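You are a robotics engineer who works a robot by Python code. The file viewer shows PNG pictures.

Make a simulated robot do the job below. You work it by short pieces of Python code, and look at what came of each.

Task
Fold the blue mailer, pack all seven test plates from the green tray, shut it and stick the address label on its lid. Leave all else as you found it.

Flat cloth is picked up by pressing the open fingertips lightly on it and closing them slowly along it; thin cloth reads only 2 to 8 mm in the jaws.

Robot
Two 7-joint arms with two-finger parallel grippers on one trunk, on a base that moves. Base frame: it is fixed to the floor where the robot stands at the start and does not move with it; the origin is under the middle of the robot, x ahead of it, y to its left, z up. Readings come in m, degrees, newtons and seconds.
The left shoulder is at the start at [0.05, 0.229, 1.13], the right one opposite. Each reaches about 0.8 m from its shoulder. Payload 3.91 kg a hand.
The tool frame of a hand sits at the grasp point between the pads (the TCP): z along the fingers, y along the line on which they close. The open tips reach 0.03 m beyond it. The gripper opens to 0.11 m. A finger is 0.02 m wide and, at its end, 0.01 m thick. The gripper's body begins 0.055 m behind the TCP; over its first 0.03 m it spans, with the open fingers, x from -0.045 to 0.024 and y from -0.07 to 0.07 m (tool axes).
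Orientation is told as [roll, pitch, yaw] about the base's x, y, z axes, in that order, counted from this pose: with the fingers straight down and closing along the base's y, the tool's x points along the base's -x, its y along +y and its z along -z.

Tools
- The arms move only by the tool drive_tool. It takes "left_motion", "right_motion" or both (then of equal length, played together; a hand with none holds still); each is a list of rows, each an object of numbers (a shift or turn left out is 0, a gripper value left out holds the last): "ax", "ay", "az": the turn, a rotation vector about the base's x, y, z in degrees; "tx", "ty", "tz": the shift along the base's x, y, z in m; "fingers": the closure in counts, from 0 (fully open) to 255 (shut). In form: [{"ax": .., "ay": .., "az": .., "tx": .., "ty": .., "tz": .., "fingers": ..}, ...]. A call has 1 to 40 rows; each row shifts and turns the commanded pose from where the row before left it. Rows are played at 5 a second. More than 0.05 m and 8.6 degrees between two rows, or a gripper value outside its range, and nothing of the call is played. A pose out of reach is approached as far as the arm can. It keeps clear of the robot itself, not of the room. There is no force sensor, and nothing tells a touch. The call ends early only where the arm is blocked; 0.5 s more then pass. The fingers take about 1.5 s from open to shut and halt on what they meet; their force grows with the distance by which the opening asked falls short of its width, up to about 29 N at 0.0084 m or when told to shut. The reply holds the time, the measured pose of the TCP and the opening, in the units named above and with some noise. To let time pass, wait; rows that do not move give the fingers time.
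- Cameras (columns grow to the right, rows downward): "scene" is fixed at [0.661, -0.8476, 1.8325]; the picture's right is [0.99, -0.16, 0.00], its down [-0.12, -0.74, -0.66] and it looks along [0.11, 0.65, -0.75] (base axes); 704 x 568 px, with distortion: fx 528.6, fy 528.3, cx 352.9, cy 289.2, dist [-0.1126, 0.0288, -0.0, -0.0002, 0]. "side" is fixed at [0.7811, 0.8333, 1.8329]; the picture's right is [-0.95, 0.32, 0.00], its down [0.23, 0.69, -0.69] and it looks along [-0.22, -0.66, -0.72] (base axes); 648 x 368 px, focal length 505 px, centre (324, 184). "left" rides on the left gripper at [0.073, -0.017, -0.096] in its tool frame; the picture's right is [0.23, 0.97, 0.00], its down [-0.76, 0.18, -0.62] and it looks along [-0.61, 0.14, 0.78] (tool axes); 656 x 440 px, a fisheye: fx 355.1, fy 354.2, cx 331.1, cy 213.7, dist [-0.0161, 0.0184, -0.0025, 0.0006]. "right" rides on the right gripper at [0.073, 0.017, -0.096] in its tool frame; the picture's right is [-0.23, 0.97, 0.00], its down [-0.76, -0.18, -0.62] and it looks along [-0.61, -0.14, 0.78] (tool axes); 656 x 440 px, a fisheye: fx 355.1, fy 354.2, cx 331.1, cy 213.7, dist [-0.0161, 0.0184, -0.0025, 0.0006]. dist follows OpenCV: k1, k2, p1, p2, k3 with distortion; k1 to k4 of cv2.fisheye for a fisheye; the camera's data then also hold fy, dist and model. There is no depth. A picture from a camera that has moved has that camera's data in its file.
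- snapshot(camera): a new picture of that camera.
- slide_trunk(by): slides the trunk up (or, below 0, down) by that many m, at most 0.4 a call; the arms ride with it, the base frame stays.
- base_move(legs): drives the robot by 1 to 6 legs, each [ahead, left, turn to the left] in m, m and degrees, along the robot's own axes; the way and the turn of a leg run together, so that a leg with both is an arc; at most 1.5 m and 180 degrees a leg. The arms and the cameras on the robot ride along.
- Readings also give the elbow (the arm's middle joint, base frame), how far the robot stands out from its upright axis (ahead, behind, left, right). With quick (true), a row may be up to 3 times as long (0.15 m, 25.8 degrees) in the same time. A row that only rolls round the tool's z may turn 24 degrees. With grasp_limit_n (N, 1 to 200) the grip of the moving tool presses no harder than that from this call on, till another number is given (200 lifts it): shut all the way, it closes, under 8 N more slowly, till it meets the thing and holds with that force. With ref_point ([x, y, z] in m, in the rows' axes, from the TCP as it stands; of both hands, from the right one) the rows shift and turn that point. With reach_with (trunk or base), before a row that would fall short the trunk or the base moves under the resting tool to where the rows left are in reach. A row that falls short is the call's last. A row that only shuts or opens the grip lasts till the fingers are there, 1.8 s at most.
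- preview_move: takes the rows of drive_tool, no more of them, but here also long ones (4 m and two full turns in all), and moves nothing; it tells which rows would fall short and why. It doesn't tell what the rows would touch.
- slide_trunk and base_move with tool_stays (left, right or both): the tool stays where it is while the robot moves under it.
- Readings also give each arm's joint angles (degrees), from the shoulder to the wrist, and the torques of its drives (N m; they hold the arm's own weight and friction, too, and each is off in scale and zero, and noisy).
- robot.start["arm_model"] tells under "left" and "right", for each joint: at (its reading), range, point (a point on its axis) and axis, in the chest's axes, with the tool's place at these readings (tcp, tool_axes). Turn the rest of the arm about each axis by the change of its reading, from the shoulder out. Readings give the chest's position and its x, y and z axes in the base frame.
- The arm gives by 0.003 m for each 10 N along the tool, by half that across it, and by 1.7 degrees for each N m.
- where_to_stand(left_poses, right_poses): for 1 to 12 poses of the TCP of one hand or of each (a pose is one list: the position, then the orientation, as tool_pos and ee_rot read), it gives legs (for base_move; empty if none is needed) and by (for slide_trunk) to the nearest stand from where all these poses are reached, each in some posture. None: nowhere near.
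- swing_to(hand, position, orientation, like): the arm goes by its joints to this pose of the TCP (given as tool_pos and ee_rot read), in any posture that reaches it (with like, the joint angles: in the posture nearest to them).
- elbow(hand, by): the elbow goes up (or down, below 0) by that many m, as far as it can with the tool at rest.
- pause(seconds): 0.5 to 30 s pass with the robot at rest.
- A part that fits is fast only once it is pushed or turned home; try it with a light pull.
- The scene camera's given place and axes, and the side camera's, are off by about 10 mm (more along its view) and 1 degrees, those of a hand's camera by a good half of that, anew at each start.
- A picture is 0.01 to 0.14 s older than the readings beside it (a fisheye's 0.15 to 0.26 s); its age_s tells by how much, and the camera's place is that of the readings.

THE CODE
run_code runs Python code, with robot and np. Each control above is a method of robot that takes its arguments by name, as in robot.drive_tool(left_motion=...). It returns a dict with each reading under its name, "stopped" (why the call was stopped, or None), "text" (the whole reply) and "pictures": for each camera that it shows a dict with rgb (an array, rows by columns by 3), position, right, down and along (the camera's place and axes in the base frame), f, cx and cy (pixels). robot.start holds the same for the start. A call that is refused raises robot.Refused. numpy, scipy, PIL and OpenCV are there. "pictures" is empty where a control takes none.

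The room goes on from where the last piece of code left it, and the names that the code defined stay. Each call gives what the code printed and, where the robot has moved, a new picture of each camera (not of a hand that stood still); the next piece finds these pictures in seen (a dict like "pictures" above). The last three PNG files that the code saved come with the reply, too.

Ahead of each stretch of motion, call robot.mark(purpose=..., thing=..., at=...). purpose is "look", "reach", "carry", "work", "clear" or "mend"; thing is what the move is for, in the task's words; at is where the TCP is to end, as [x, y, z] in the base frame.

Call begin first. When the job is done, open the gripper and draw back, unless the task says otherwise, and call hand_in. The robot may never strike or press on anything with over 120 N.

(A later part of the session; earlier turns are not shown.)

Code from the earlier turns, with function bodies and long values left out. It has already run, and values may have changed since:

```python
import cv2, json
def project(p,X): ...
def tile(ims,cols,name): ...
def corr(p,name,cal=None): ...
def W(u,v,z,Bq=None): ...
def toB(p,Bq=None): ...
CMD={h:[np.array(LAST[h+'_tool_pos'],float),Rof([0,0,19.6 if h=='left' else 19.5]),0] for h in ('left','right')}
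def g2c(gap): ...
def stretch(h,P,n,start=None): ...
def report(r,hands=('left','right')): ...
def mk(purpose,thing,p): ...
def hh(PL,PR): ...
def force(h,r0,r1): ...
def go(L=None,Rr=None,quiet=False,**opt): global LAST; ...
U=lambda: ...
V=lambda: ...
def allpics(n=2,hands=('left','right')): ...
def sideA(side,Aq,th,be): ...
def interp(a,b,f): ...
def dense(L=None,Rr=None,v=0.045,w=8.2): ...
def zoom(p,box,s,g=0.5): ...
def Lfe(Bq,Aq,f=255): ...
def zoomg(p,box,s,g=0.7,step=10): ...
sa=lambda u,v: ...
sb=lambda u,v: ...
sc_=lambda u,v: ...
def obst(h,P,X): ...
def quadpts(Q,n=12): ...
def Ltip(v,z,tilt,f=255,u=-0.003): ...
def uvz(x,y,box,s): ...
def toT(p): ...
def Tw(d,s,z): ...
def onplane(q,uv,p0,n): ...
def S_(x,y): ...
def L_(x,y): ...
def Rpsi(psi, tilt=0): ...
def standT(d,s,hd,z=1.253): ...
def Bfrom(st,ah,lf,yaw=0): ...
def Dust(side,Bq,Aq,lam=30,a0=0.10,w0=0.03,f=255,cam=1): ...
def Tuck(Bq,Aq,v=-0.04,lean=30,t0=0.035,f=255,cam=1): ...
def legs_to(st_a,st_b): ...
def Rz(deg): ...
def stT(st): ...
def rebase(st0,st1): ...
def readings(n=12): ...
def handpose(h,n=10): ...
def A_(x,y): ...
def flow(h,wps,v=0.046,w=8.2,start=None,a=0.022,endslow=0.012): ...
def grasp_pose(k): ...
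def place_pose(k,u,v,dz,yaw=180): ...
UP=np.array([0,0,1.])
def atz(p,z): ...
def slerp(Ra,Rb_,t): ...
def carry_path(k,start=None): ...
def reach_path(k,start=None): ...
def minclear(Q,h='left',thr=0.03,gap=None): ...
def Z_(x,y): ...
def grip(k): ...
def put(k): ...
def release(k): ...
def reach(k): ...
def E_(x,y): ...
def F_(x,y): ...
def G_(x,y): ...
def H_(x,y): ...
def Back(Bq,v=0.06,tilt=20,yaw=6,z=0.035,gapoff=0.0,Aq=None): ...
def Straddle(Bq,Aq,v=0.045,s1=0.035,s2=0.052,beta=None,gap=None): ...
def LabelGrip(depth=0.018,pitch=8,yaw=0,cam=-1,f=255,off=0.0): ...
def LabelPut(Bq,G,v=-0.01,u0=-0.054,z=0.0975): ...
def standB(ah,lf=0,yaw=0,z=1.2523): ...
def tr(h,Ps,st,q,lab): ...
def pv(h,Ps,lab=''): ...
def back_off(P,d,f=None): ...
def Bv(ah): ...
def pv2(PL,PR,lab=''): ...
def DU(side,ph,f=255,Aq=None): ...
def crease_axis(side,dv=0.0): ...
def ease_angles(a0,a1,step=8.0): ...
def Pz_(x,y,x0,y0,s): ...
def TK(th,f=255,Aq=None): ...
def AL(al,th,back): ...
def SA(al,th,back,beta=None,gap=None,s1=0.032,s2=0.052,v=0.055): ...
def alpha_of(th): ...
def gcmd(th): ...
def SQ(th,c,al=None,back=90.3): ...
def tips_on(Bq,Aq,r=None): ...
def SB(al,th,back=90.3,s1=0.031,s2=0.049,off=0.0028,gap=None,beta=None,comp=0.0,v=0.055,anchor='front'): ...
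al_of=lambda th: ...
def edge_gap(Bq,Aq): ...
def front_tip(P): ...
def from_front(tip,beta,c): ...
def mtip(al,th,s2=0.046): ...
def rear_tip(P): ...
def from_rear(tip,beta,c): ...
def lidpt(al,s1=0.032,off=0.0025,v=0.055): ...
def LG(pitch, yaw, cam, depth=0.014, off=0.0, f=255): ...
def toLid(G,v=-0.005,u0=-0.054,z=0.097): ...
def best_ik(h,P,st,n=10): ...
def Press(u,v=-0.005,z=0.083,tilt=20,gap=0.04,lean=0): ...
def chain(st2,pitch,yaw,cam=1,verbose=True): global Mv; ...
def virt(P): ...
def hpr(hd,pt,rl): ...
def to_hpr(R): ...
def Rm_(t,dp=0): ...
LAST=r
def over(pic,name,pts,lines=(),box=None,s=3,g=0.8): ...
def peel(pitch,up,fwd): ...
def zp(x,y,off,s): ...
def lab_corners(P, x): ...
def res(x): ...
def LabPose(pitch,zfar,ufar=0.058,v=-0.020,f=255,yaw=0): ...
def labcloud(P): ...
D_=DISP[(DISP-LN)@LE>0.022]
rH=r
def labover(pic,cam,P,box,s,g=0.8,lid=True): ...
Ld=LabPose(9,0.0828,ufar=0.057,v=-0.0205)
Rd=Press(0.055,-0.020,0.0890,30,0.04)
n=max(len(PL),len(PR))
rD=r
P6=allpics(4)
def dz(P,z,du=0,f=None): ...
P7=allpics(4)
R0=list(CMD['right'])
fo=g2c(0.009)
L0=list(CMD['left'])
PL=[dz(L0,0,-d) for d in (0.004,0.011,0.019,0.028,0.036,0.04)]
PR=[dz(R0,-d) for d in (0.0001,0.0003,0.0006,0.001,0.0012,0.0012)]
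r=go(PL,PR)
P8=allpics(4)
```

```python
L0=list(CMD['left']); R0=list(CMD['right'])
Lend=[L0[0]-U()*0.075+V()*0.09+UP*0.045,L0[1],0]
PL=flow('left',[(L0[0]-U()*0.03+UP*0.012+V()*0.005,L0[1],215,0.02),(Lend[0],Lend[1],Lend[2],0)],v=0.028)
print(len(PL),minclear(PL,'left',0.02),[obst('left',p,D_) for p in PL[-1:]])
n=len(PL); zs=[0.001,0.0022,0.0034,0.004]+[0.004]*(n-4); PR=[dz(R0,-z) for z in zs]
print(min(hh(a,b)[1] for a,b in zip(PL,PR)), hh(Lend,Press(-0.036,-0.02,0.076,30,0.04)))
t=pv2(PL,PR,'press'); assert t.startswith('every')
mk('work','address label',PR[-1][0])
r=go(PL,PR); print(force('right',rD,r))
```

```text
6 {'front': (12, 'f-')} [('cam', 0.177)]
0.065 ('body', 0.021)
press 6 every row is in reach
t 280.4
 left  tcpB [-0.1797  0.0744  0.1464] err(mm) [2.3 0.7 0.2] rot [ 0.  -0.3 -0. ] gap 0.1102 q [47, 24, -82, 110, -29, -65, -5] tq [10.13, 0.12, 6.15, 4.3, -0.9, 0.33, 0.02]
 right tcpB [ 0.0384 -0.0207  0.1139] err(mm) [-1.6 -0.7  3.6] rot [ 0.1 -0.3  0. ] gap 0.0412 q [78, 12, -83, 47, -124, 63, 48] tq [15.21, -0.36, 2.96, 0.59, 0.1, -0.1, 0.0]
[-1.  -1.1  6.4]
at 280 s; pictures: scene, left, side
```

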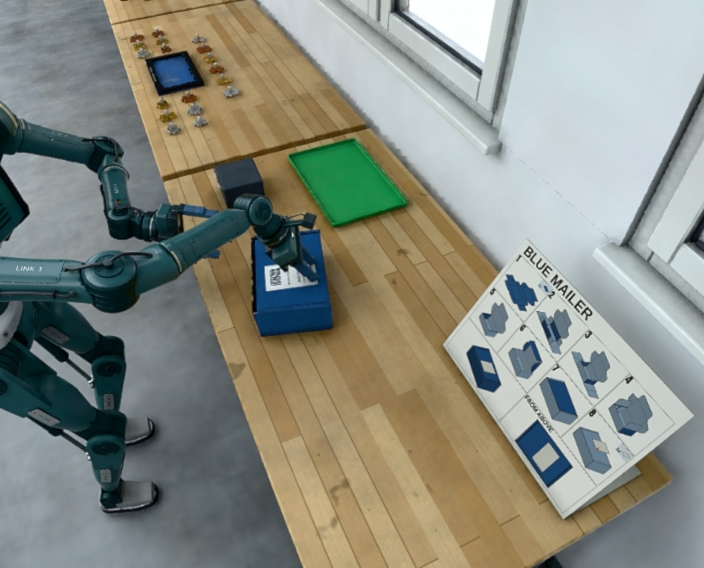

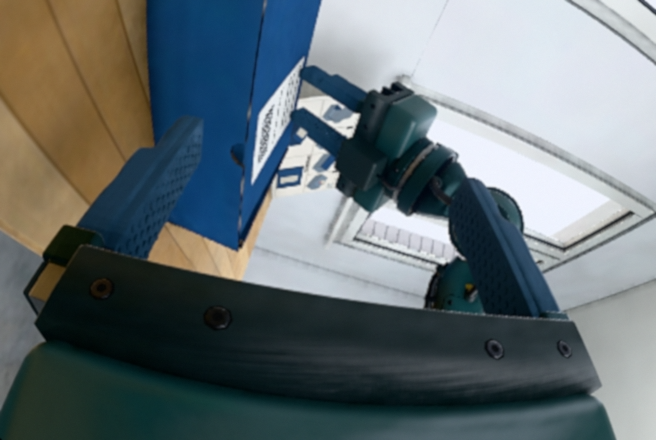

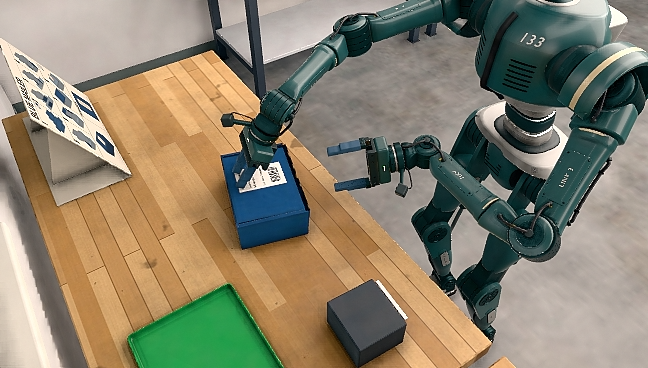

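```python
def hop(Pa,Pb,lift=0.011):
    top=max(Pa[0][2],Pb[0][2])+lift
    a=[Pa[0].copy(),Pa[1],Pa[2]]; a[0][2]=top-0.002
    m=interp(Pa,Pb,0.5); m[0][2]=top+0.002
    b=[Pb[0].copy(),Pb[1],Pb[2]]; b[0][2]=top-0.001
    return [a,m,b,dz(Pb,0.006),dz(Pb,0.0025),Pb]
Ra=dz(CMD['right'],-0.0015)
Rm=Press(0.008,-0.020,0.0762,25,0.04); Rn=Press(-0.038,-0.020,0.0745,20,0.04)
PR=[Ra,Ra,Ra]+hop(Ra,Rm,0.012)+[Rm,Rm]
print([toB(p[0]).round(4).tolist() for p in PR]); print(hh(CMD['left'],Rm),hh(CMD['left'],Rn))
t=pv2([CMD['left']],PR+hop(Rm,Rn,0.013),'press'); assert t.startswith('every')
mk('work','address label',Rm[0])
r=go(None,PR); print(force('right',rD,r))
P9=allpics(4)
zoom(P9['left'],(200,0,400,260),4,0.6).save('c.png')
labover(P9['side'],'side',LabPose(-1,0.083,ufar=0.058),(200,110,380,260),6).save('b.png')
```

```text
[[0.04, -0.02, 0.1088], [0.04, -0.02, 0.1088], [0.04, -0.02, 0.1088], [0.04, -0.02, 0.1188], [0.0177, -0.02, 0.1228], [-0.0047, -0.02, 0.1198], [-0.0047, -0.02, 0.1136], [-0.0047, -0.02, 0.1101], [-0.0047, -0.02, 0.1076], [-0.0047, -0.02, 0.1076], [-0.0047, -0.02, 0.1076]]
('wrist', 0.059) ('body', 0.036)
press 17 every row is in reach
t 282.7
 left  tcpB [-0.1798  0.0744  0.1463] err(mm) [2.2 0.7 0.1] rot [ 0.  -0.3 -0.1] gap 0.1102 q [47, 24, -82, 110, -29, -65, -5] tq [10.29, 0.26, 6.3, 4.44, -0.82, 0.25, -0.03]
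 right tcpB [-0.0047 -0.0184  0.1125] err(mm) [-0.   1.6  4.9] rot [ 0.3 -0.1 -0.1] gap 0.0411 q [77, 18, -83, 60, -122, 71, 53] tq [13.5, -0.3, 2.99, 0.63, 0.23, 0.03, 0.01]
[ 0.2 -0.9  7.4]
at 283 s; pictures: scene, right, side, c.png, b.png
```

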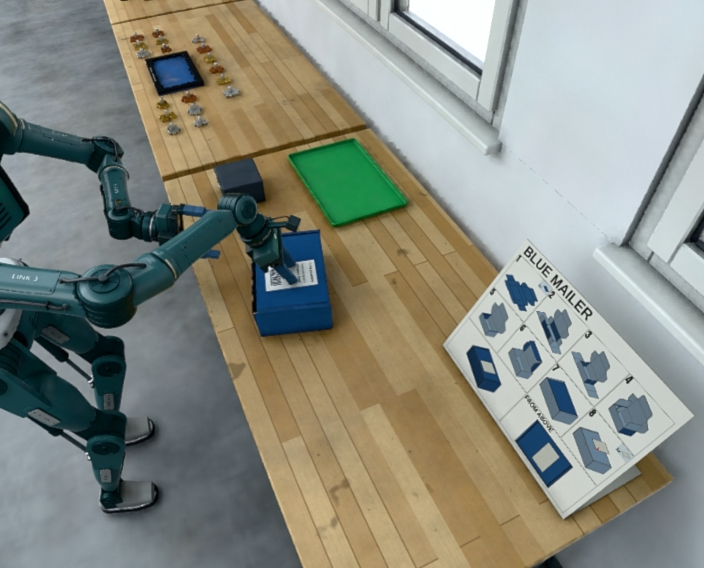

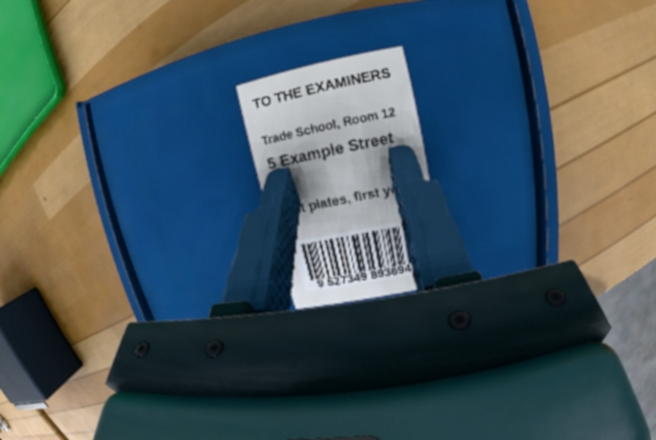

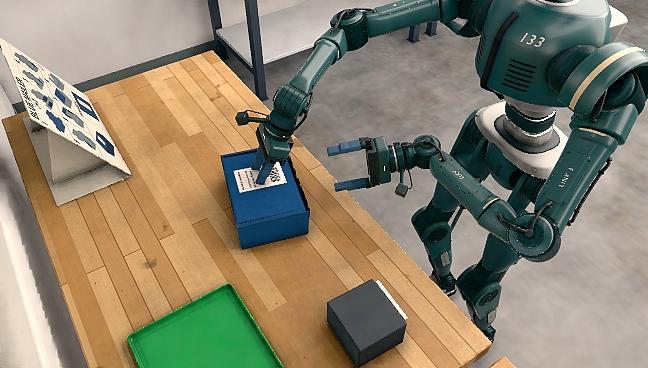

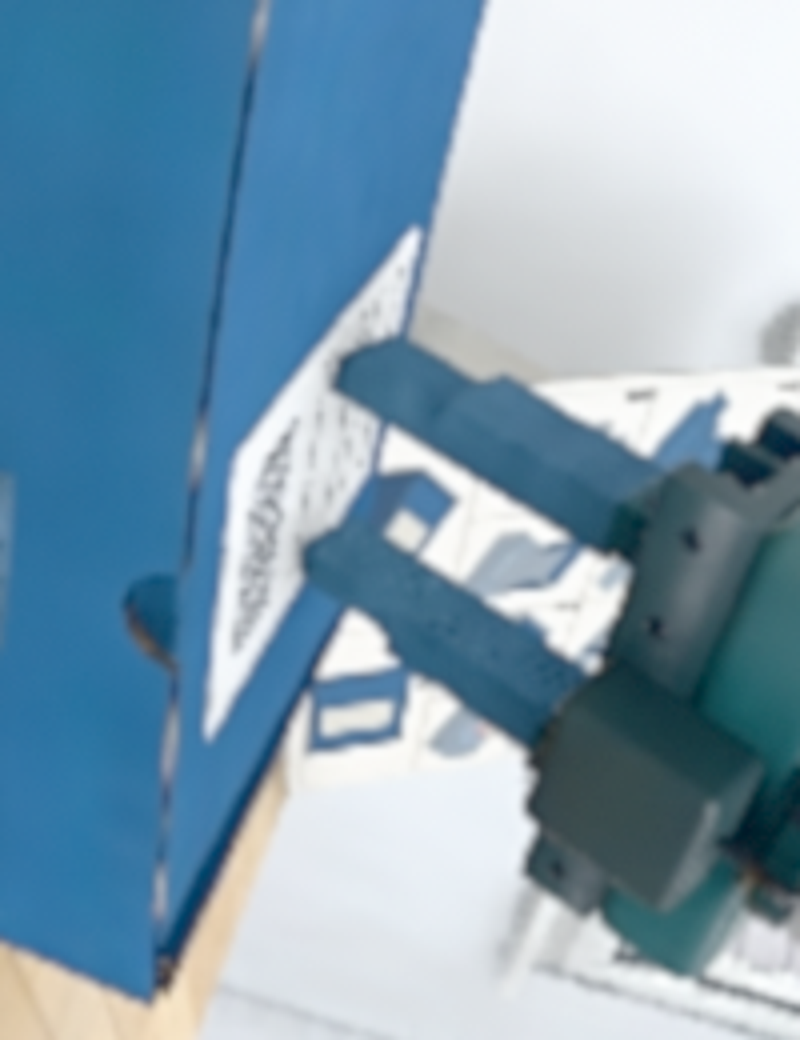

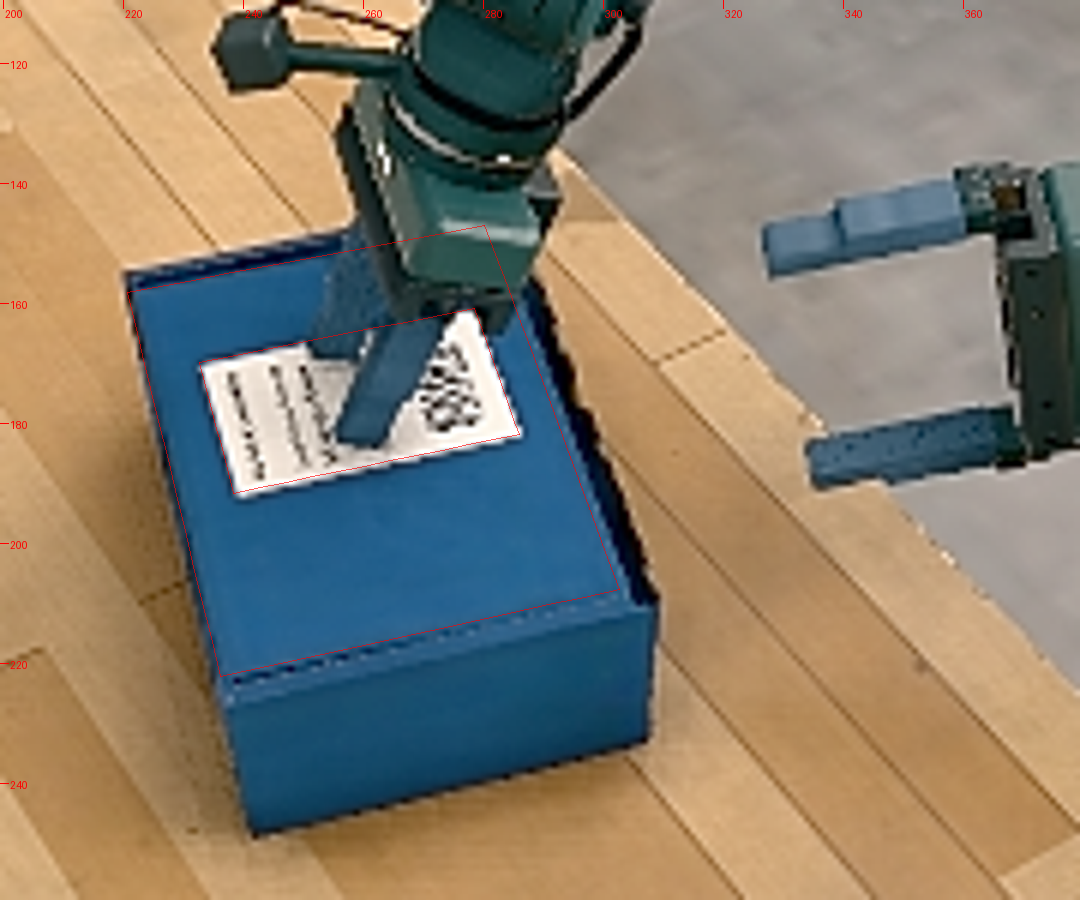

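```python
Ra=dz(CMD['right'],-0.0015)
Rn=Press(-0.038,-0.020,0.0735,20,0.04)
PR=[Ra,Ra]+hop(Ra,Rn,0.012)+[Rn,Rn]
mk('work','address label',Rn[0])
r=go(None,PR); rN=r; print(force('right',rD,r))
P10=allpics(4)
zoom(P10['left'],(200,0,400,260),4,0.6).save('c.png')
labover(P10['side'],'side',LabPose(-1,0.083,ufar=0.058),(200,110,380,260),6).save('b.png')
```

```text
t 284.8
 left  tcpB [-0.1801  0.0743  0.1464] err(mm) [1.9 0.6 0.2] rot [ 0.  -0.3 -0.1] gap 0.1102 q [47, 24, -83, 110, -30, -65, -5] tq [10.42, 0.24, 6.21, 4.5, -0.8, 0.24, -0.02]
 right tcpB [-0.0482 -0.0213  0.1113] err(mm) [ 0.  -1.3  6.2] rot [-0.  -0.1 -0.1] gap 0.0411 q [77, 22, -84, 71, -119, 76, 58] tq [10.87, -0.77, 2.23, 0.3, 0.46, 0.04, 0.01]
[ 0.4 -1.3 11. ]
at 285 s; pictures: scene, right, side, c.png, b.png
```

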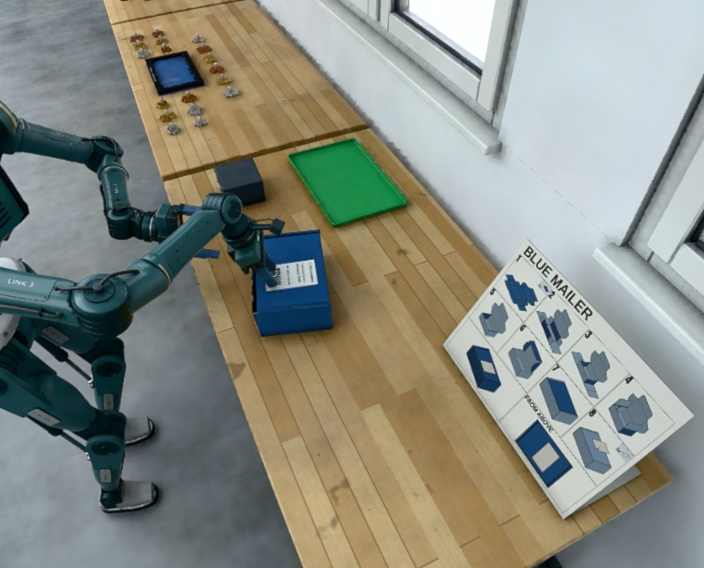

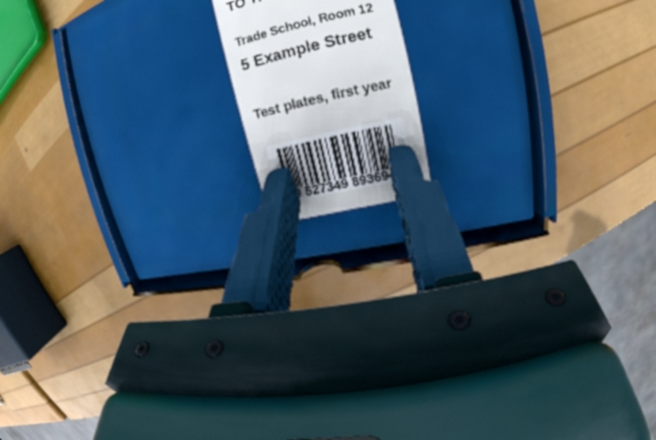

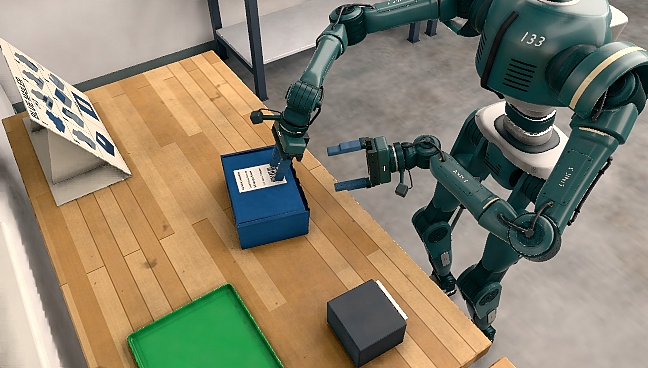

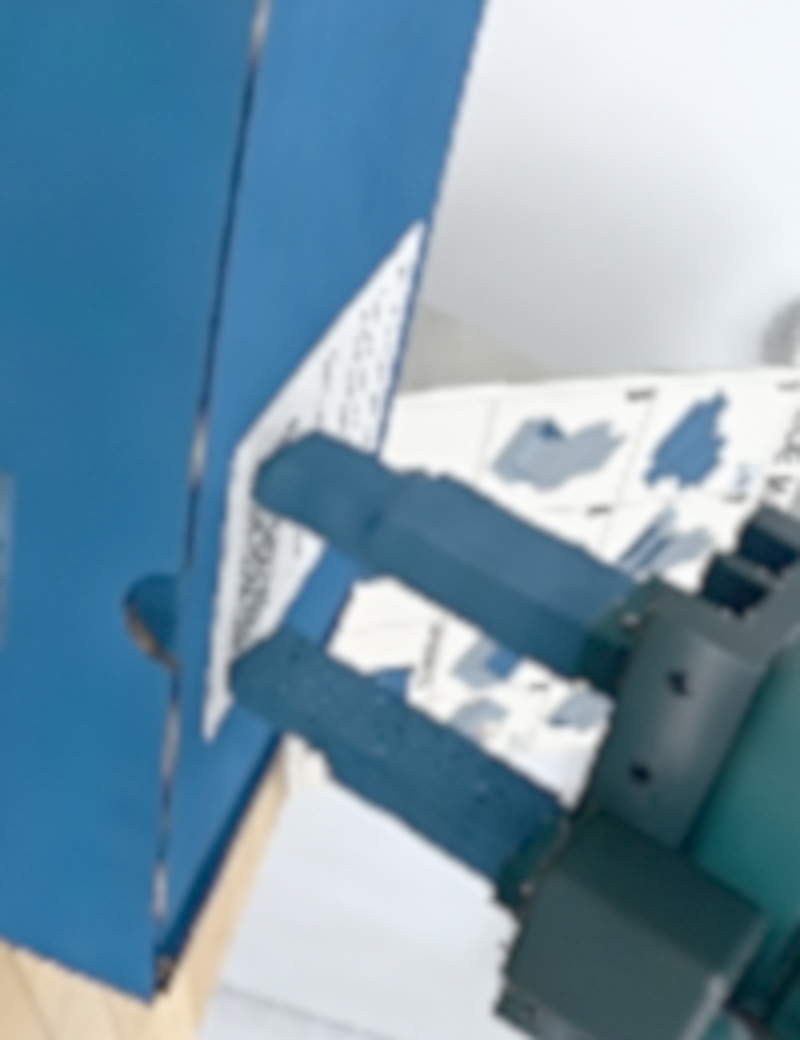

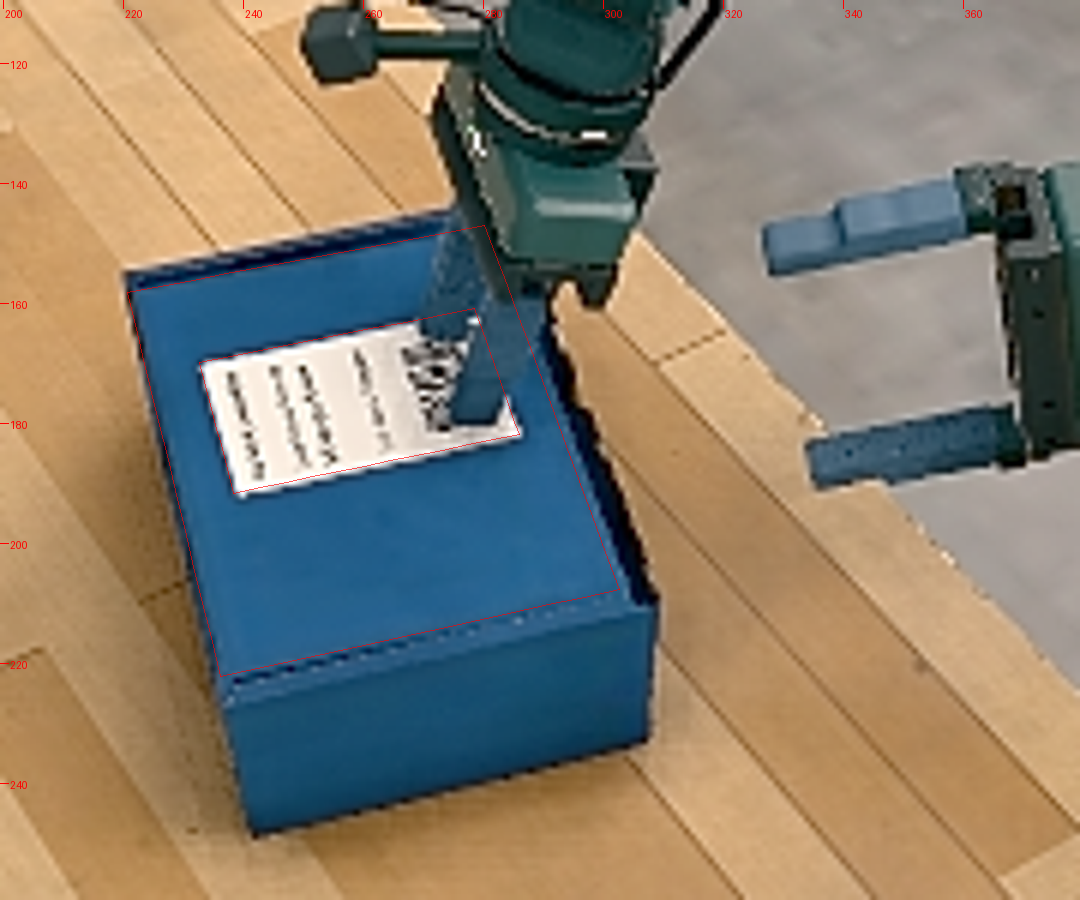

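```python
R0=list(CMD['right'])
PR=[dz(R0,0.003),dz(R0,0.0052),dz(R0,0.0052,0.002),dz(R0,0.0053,0.005),dz(R0,0.0053,0.007)]
mk('work','address label',PR[-1][0])
r=go(None,PR); print(force('right',rD,r))
P11=allpics(4)
tile([zoom(P['left'],(230,40,330,200),6,0.6) for P in (P10,P11)],2,'c.png')
tile([zoom(P['right'],(200,0,460,260),3,0.7) for P in (P10,P11)],2,'a.png')
tile([zoom(P['side'],(215,135,315,255),7,0.8) for P in (P10,P11)],2,'b.png')
```

```text
t 286.2
 left  tcpB [-0.1795  0.0743  0.1464] err(mm) [2.5 0.6 0.2] rot [ 0.  -0.2 -0.1] gap 0.1102 q [47, 24, -82, 110, -30, -65, -5] tq [10.33, 0.66, 6.21, 4.52, -0.83, 0.28, -0.01]
 right tcpB [-0.0418 -0.0183  0.1113] err(mm) [-0.5  1.7  0.9] rot [0.1 0.4 0. ] gap 0.0411 q [77, 21, -83, 68, -118, 76, 57] tq [15.79, 0.7, 4.72, 0.1, -0.37, -0.31, -0.09]
[-1.3 -0.3  3.4]
at 286 s; pictures: scene, right, side, c.png, a.png, b.png
```

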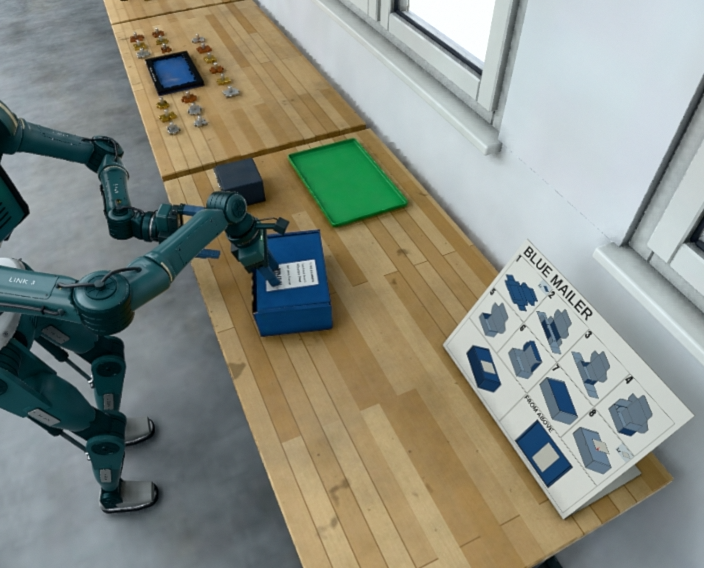

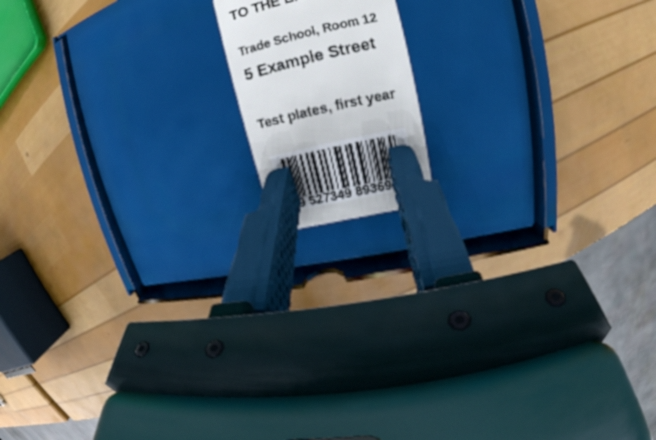

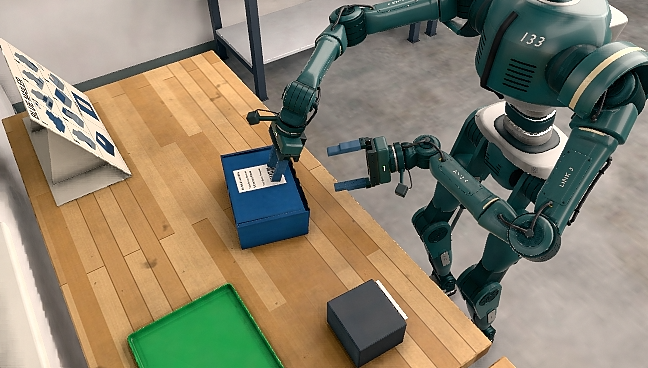

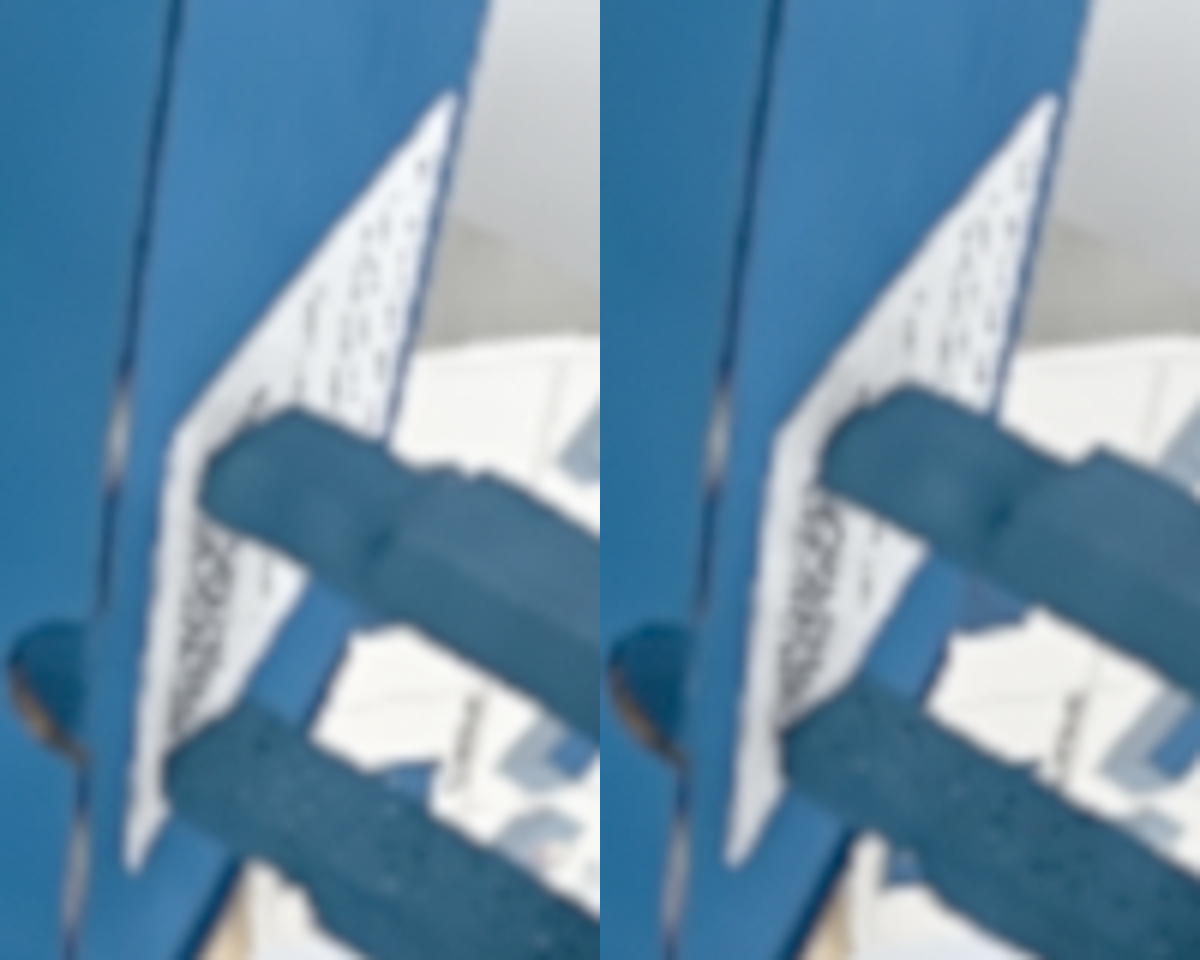

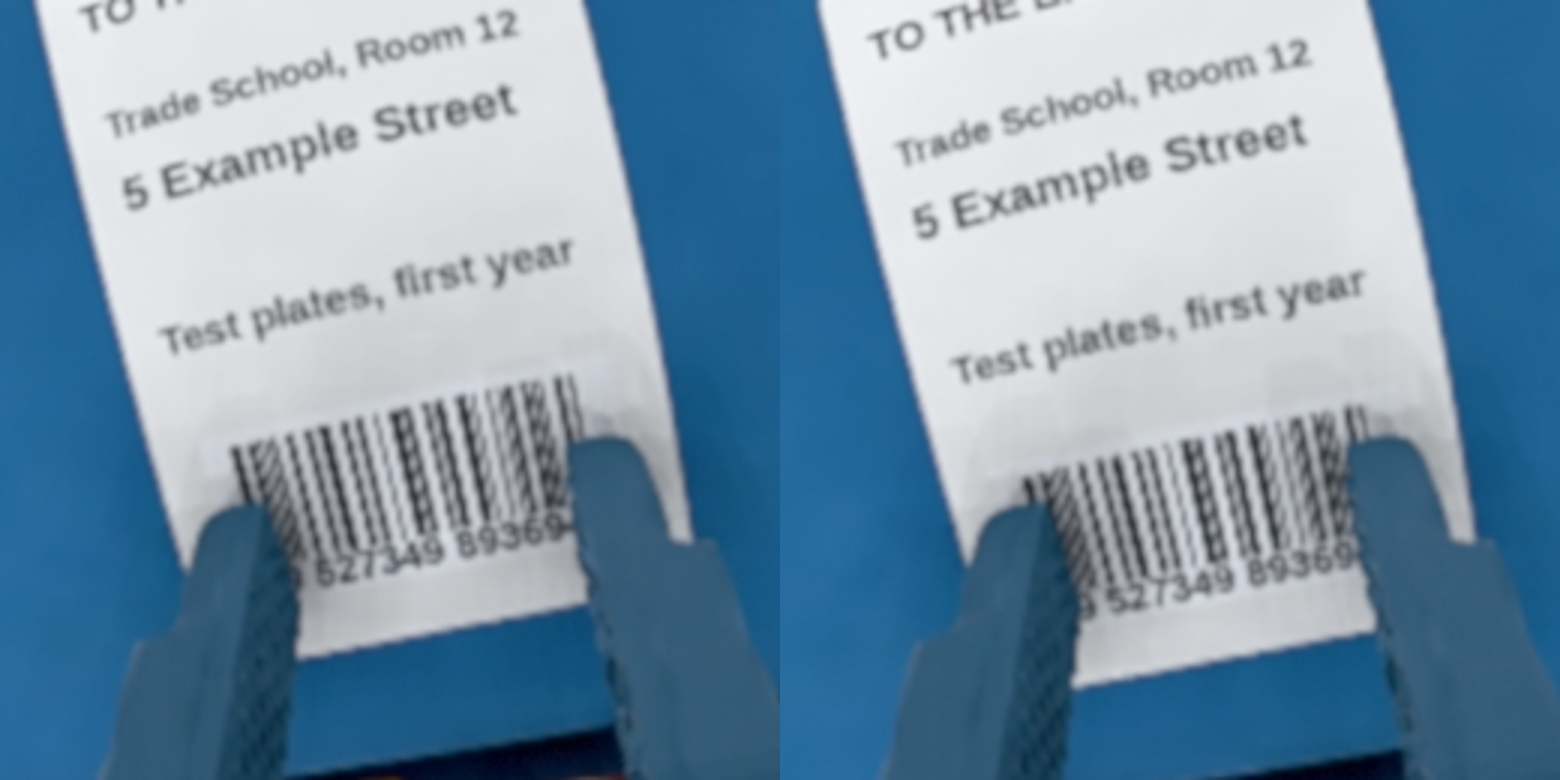

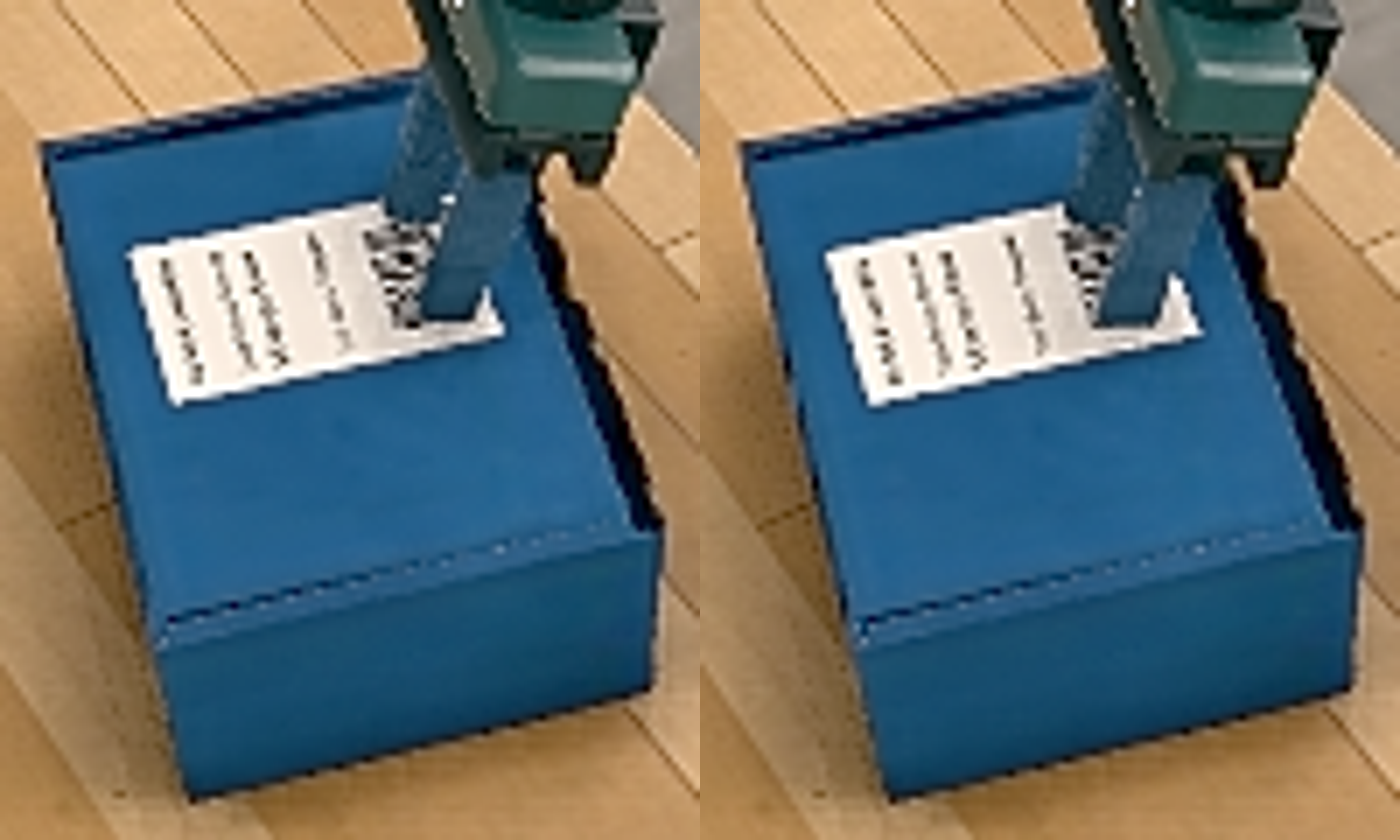

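```python
def shift(pa,pb,box):
    a=cv2.cvtColor(pa['rgb'],cv2.COLOR_RGB2GRAY).astype(np.float32); b=cv2.cvtColor(pb['rgb'],cv2.COLOR_RGB2GRAY).astype(np.float32)
    a=cv2.GaussianBlur(a,(0,0),0.8); b=cv2.GaussianBlur(b,(0,0),0.8)
    x0,y0,x1,y1=box; Wm=np.float32([[1,0,x0],[0,1,y0]])
    cc,Wm=cv2.findTransformECC(a[y0:y1,x0:x1],b,Wm,cv2.MOTION_TRANSLATION,(3,100,1e-6),None,1)
    return (Wm[:,2]-[x0,y0]).round(2),round(cc,3)
Pq=allpics(6)
for nm,P in (('P10',P10),('P11',P11),('now',Pq)):
    print(nm,'side label far',shift(P9['side'],P['side'],(230,166,249,196)),'box',shift(P9['side'],P['side'],(232,215,315,255)),'| scene label',shift(P9['scene'],P['scene'],(300,255,322,290)),'box',shift(P9['scene'],P['scene'],(255,310,340,340)))
q=corr(P9['side'],'side'); print(project(q,W(0.05,-0.02,0.083))-project(q,W(0.049,-0.02,0.083)),project(q,W(0.05,-0.02,0.084))-project(q,W(0.05,-0.02,0.083)))
q=corr(P9['scene'],'scene'); print(project(q,W(0.05,-0.02,0.083))-project(q,W(0.049,-0.02,0.083)),project(q,W(0.05,-0.02,0.084))-project(q,W(0.05,-0.02,0.083)))
```

```text
P10 side label far (array([-0.  , -0.09]), 0.997) box (array([-0.02,  0.  ]), 1.0) | scene label (array([-0.04, -0.04]), 0.994) box (array([-0.1 , -0.01]), 0.999)
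P11 side label far (array([-0.47,  0.09]), 0.995) box (array([-0.02,  0.01]), 1.0) | scene label (array([ 0.46, -0.09]), 0.993) box (array([-0.04,  0.01]), 1.0)
now side label far (array([-0.47,  0.08]), 0.995) box (array([-0.02,  0.02]), 1.0) | scene label (array([ 0.46, -0.09]), 0.993) box (array([-0.05,  0.01]), 1.0)
[[-0.4135  0.0887]] [[-0.052  -0.2919]]
[[ 0.4441 -0.0456]] [[-0.024  -0.3054]]
at 286 s; pictures: none, as the robot has not moved
```

```python
R0=list(CMD['right'])
PR=[dz(R0,0.0001,0.003),dz(R0,0.0002,0.007),dz(R0,0.0003,0.010)]
mk('work','address label',PR[-1][0])
r=go(None,PR); print(force('right',rD,r))
P12=allpics(6)
def rep(P): print('side label far',shift(P9['side'],P['side'],(230,166,249,196)),'box',shift(P9['side'],P['side'],(232,215,315,255)),'| scene label',shift(P9['scene'],P['scene'],(303,258,322,290)),'box',shift(P9['scene'],P['scene'],(255,310,340,340)))
rep(P12)
```

```text
t 287.2
 left  tcpB [-0.1794  0.0744  0.1462] err(mm) [ 2.6  0.7 -0. ] rot [ 0.  -0.2 -0. ] gap 0.1102 q [47, 24, -82, 110, -30, -65, -5] tq [10.59, 0.52, 6.24, 4.47, -0.83, 0.29, 0.0]
 right tcpB [-0.0315 -0.0197  0.1122] err(mm) [-0.2  0.3  1.5] rot [ 0.1  0.3 -0.1] gap 0.0411 q [78, 20, -83, 65, -118, 76, 55] tq [16.78, -0.07, 4.75, 0.78, -0.43, -0.32, -0.03]
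[-0.8 -0.5  2. ]
side label far (array([-0.88,  0.19]), 0.996) box (array([-0.01,  0.03]), 0.999) | scene label (array([ 0.99, -0.12]), 0.997) box (array([0.  , 0.01]), 0.999)
at 287 s; pictures: scene, right, side
```

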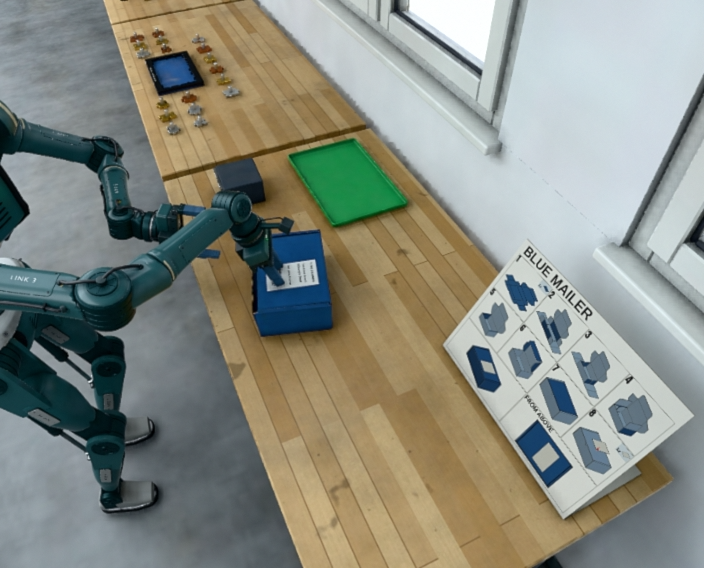

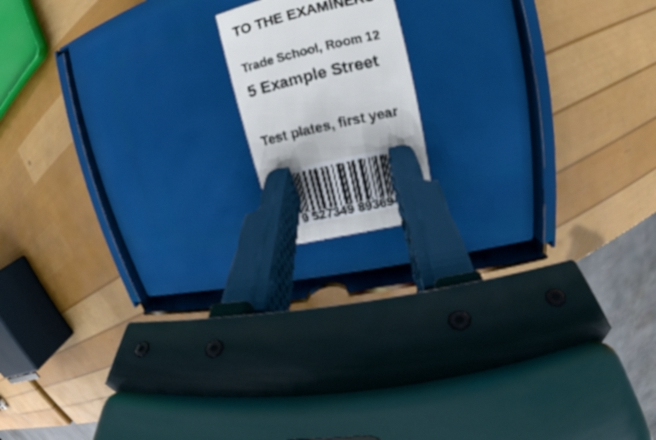

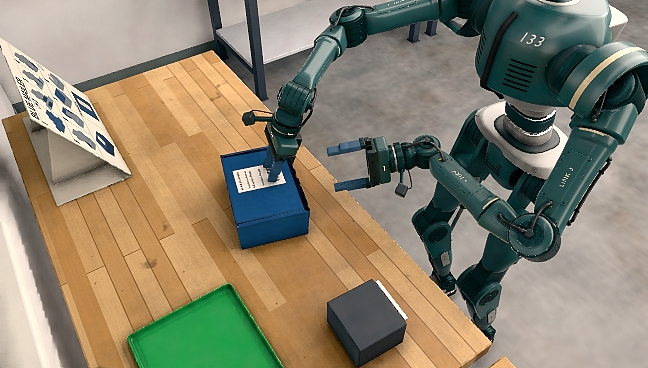

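```python
r=robot.pause(seconds=2.0); LAST=r; report(r); print(force('right',rD,r))
P13=allpics(6); rep(P13)
r2=robot.snapshot(camera='side'); print(r2.get('time_s'), r2.get('right_joint torques'))
```

```text
left  tcpB [-0.1794  0.0743  0.1462] err(mm) [ 2.6  0.6 -0. ] rot [ 0.  -0.2 -0.1] gap 0.1102 q [47, 24, -82, 110, -30, -65, -5] tq [10.48, 0.52, 6.21, 4.51, -0.82, 0.25, -0.01]
 right tcpB [-0.0314 -0.0197  0.1121] err(mm) [-0.1  0.3  1.4] rot [0.1 0.3 0. ] gap 0.0411 q [78, 20, -83, 65, -118, 76, 55] tq [16.43, -0.2, 4.6, 0.46, -0.21, -0.21, -0.03]
[ 0.  -0.5  2.4]
side label far (array([-0.89,  0.21]), 0.996) box (array([-0.06,  0.05]), 0.999) | scene label (array([ 0.98, -0.14]), 0.997) box (array([0.04, 0.02]), 0.999)
None None
at 289 s; pictures: scene, side
```

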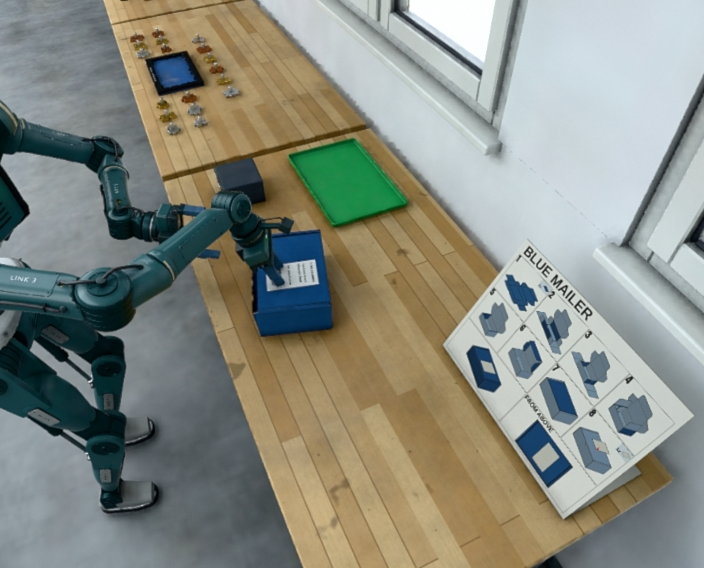

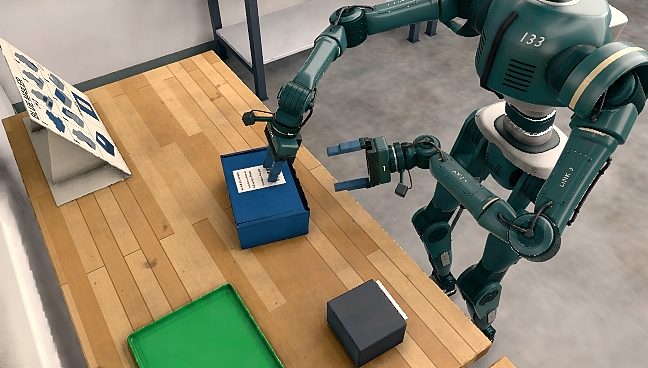

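```python
print(r['time_s'])
R0=list(CMD['right'])
PR=[dz(R0,0.003),dz(R0,0.008),dz(R0,0.012,0.003)]
mk('clear','address label',PR[-1][0])
r=go(None,PR); rF=r; print(force('right',rD,r))
P14=allpics(6); rep(P14)
tile([zoom(P['left'],(230,40,330,200),6,0.6) for P in (P9,P14)],2,'c.png')
```

```text
289.2
t 290.3
 left  tcpB [-0.1792  0.0743  0.1461] err(mm) [ 2.8  0.6 -0.1] rot [ 0.  -0.2 -0.1] gap 0.1102 q [47, 24, -82, 110, -30, -65, -5] tq [10.48, 0.6, 6.18, 4.45, -0.83, 0.28, 0.01]
 right tcpB [-0.0283 -0.0202  0.1231] err(mm) [ 0.  -0.2  0.4] rot [0.2 0.3 0. ] gap 0.0411 q [79, 20, -83, 64, -117, 76, 54] tq [18.21, 0.41, 5.42, 0.95, -0.25, -0.09, 0.05]
[ 1.5  0.2 -1.2]
side label far (array([-0.88,  0.22]), 0.996) box (array([0.01, 0.01]), 0.999) | scene label (array([ 0.94, -0.11]), 0.997) box (array([0.04, 0.01]), 0.999)
at 290 s; pictures: scene, right, side, c.png
```

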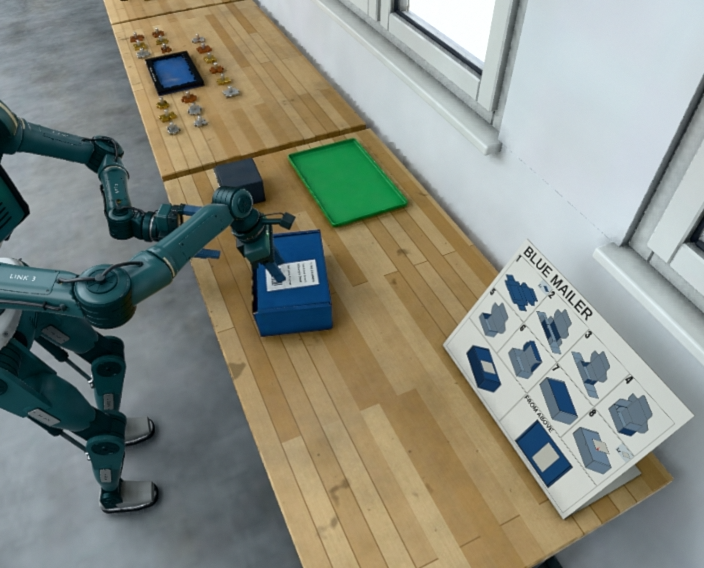

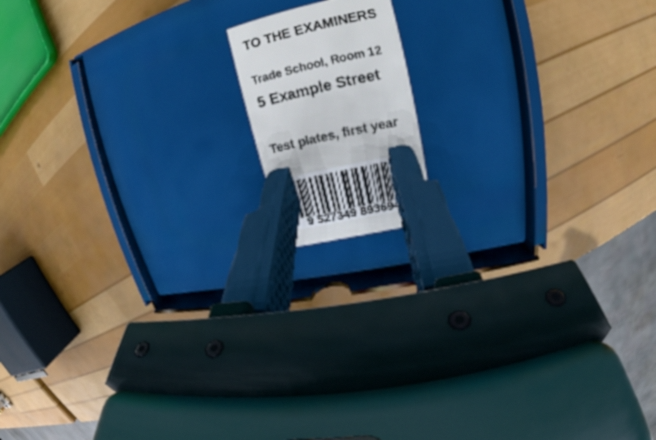

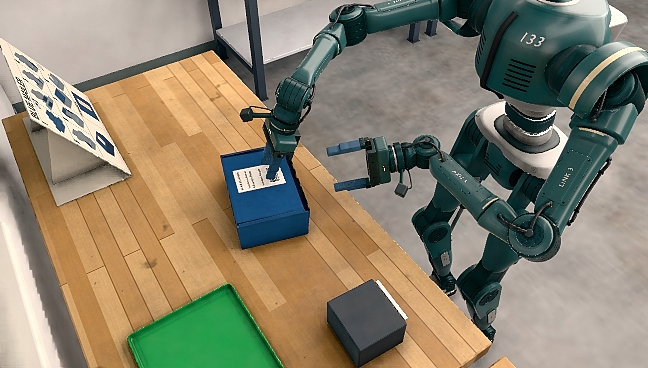

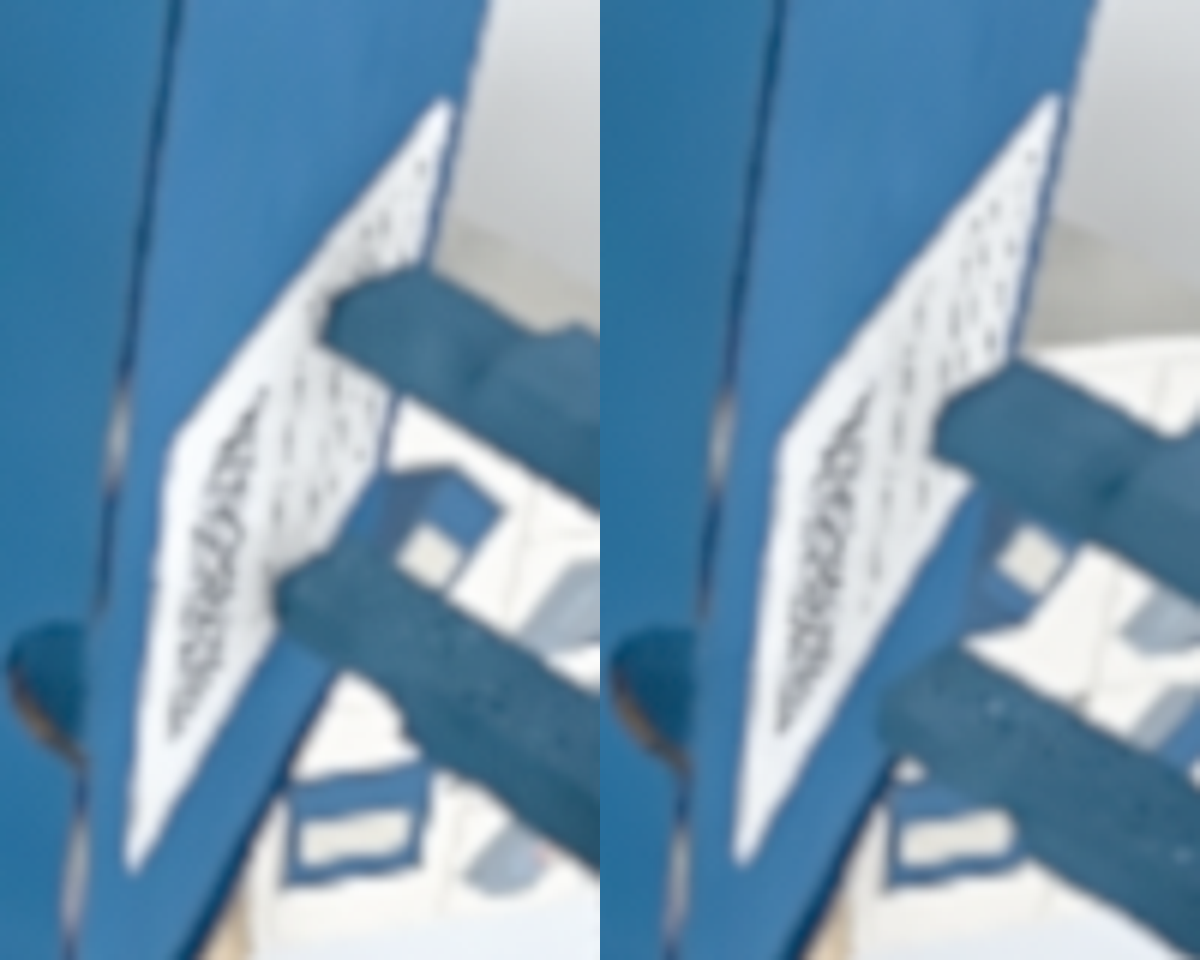

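```python
R0=list(CMD['right'])
Rc=Press(0.013,-0.020,0.0705,20,0.04)
PR=[dz(Rc,0.022,-0.018),dz(Rc,0.020,-0.003),dz(Rc,0.014),dz(Rc,0.009),dz(Rc,0.005),dz(Rc,0.002),Rc]+[Rc]*7
mk('work','address label',Rc[0])
r=go(None,PR); rC=r; print(force('right',rF,r))
P15=allpics(6)
def rep2(P,Pr=P9): print('side label far',shift(Pr['side'],P['side'],(228,166,245,196)),'box',shift(Pr['side'],P['side'],(232,215,315,255)),'| scene label',shift(Pr['scene'],P['scene'],(306,258,324,290)),'box',shift(Pr['scene'],P['scene'],(255,310,340,340)))
rep2(P14); rep2(P15)
tile([zoom(P['left'],(150,0,350,260),3.5,0.6) for P in (P14,P15)],2,'c.png')
```

```text
t 293.2
 left  tcpB [-0.1809  0.0738  0.1457] err(mm) [ 1.1  0.1 -0.5] rot [ 0.1 -0.4 -0.1] gap 0.1102 q [47, 24, -82, 110, -30, -65, -5] tq [10.67, 0.62, 6.21, 4.58, -0.83, 0.26, -0.02]
 right tcpB [ 0.0032 -0.019   0.1128] err(mm) [ 0.5  1.  10.7] rot [ 0.2 -0.5  0. ] gap 0.0411 q [78, 14, -82, 51, -116, 72, 47] tq [7.67, -1.14, 0.96, 0.4, 0.88, 0.19, 0.02]
[-1.8 -2.9 18.5]
side label far (array([-0.91,  0.24]), 0.996) box (array([0.01, 0.01]), 0.999) | scene label (array([ 1.02, -0.11]), 0.999) box (array([0.04, 0.01]), 0.999)
side label far (array([-0.95,  0.24]), 0.996) box (array([-0.02,  0.01]), 0.999) | scene label (array([ 1.08, -0.11]), 0.999) box (array([ 0.15, -0.03]), 0.999)
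at 293 s; pictures: scene, right, side, c.png
```

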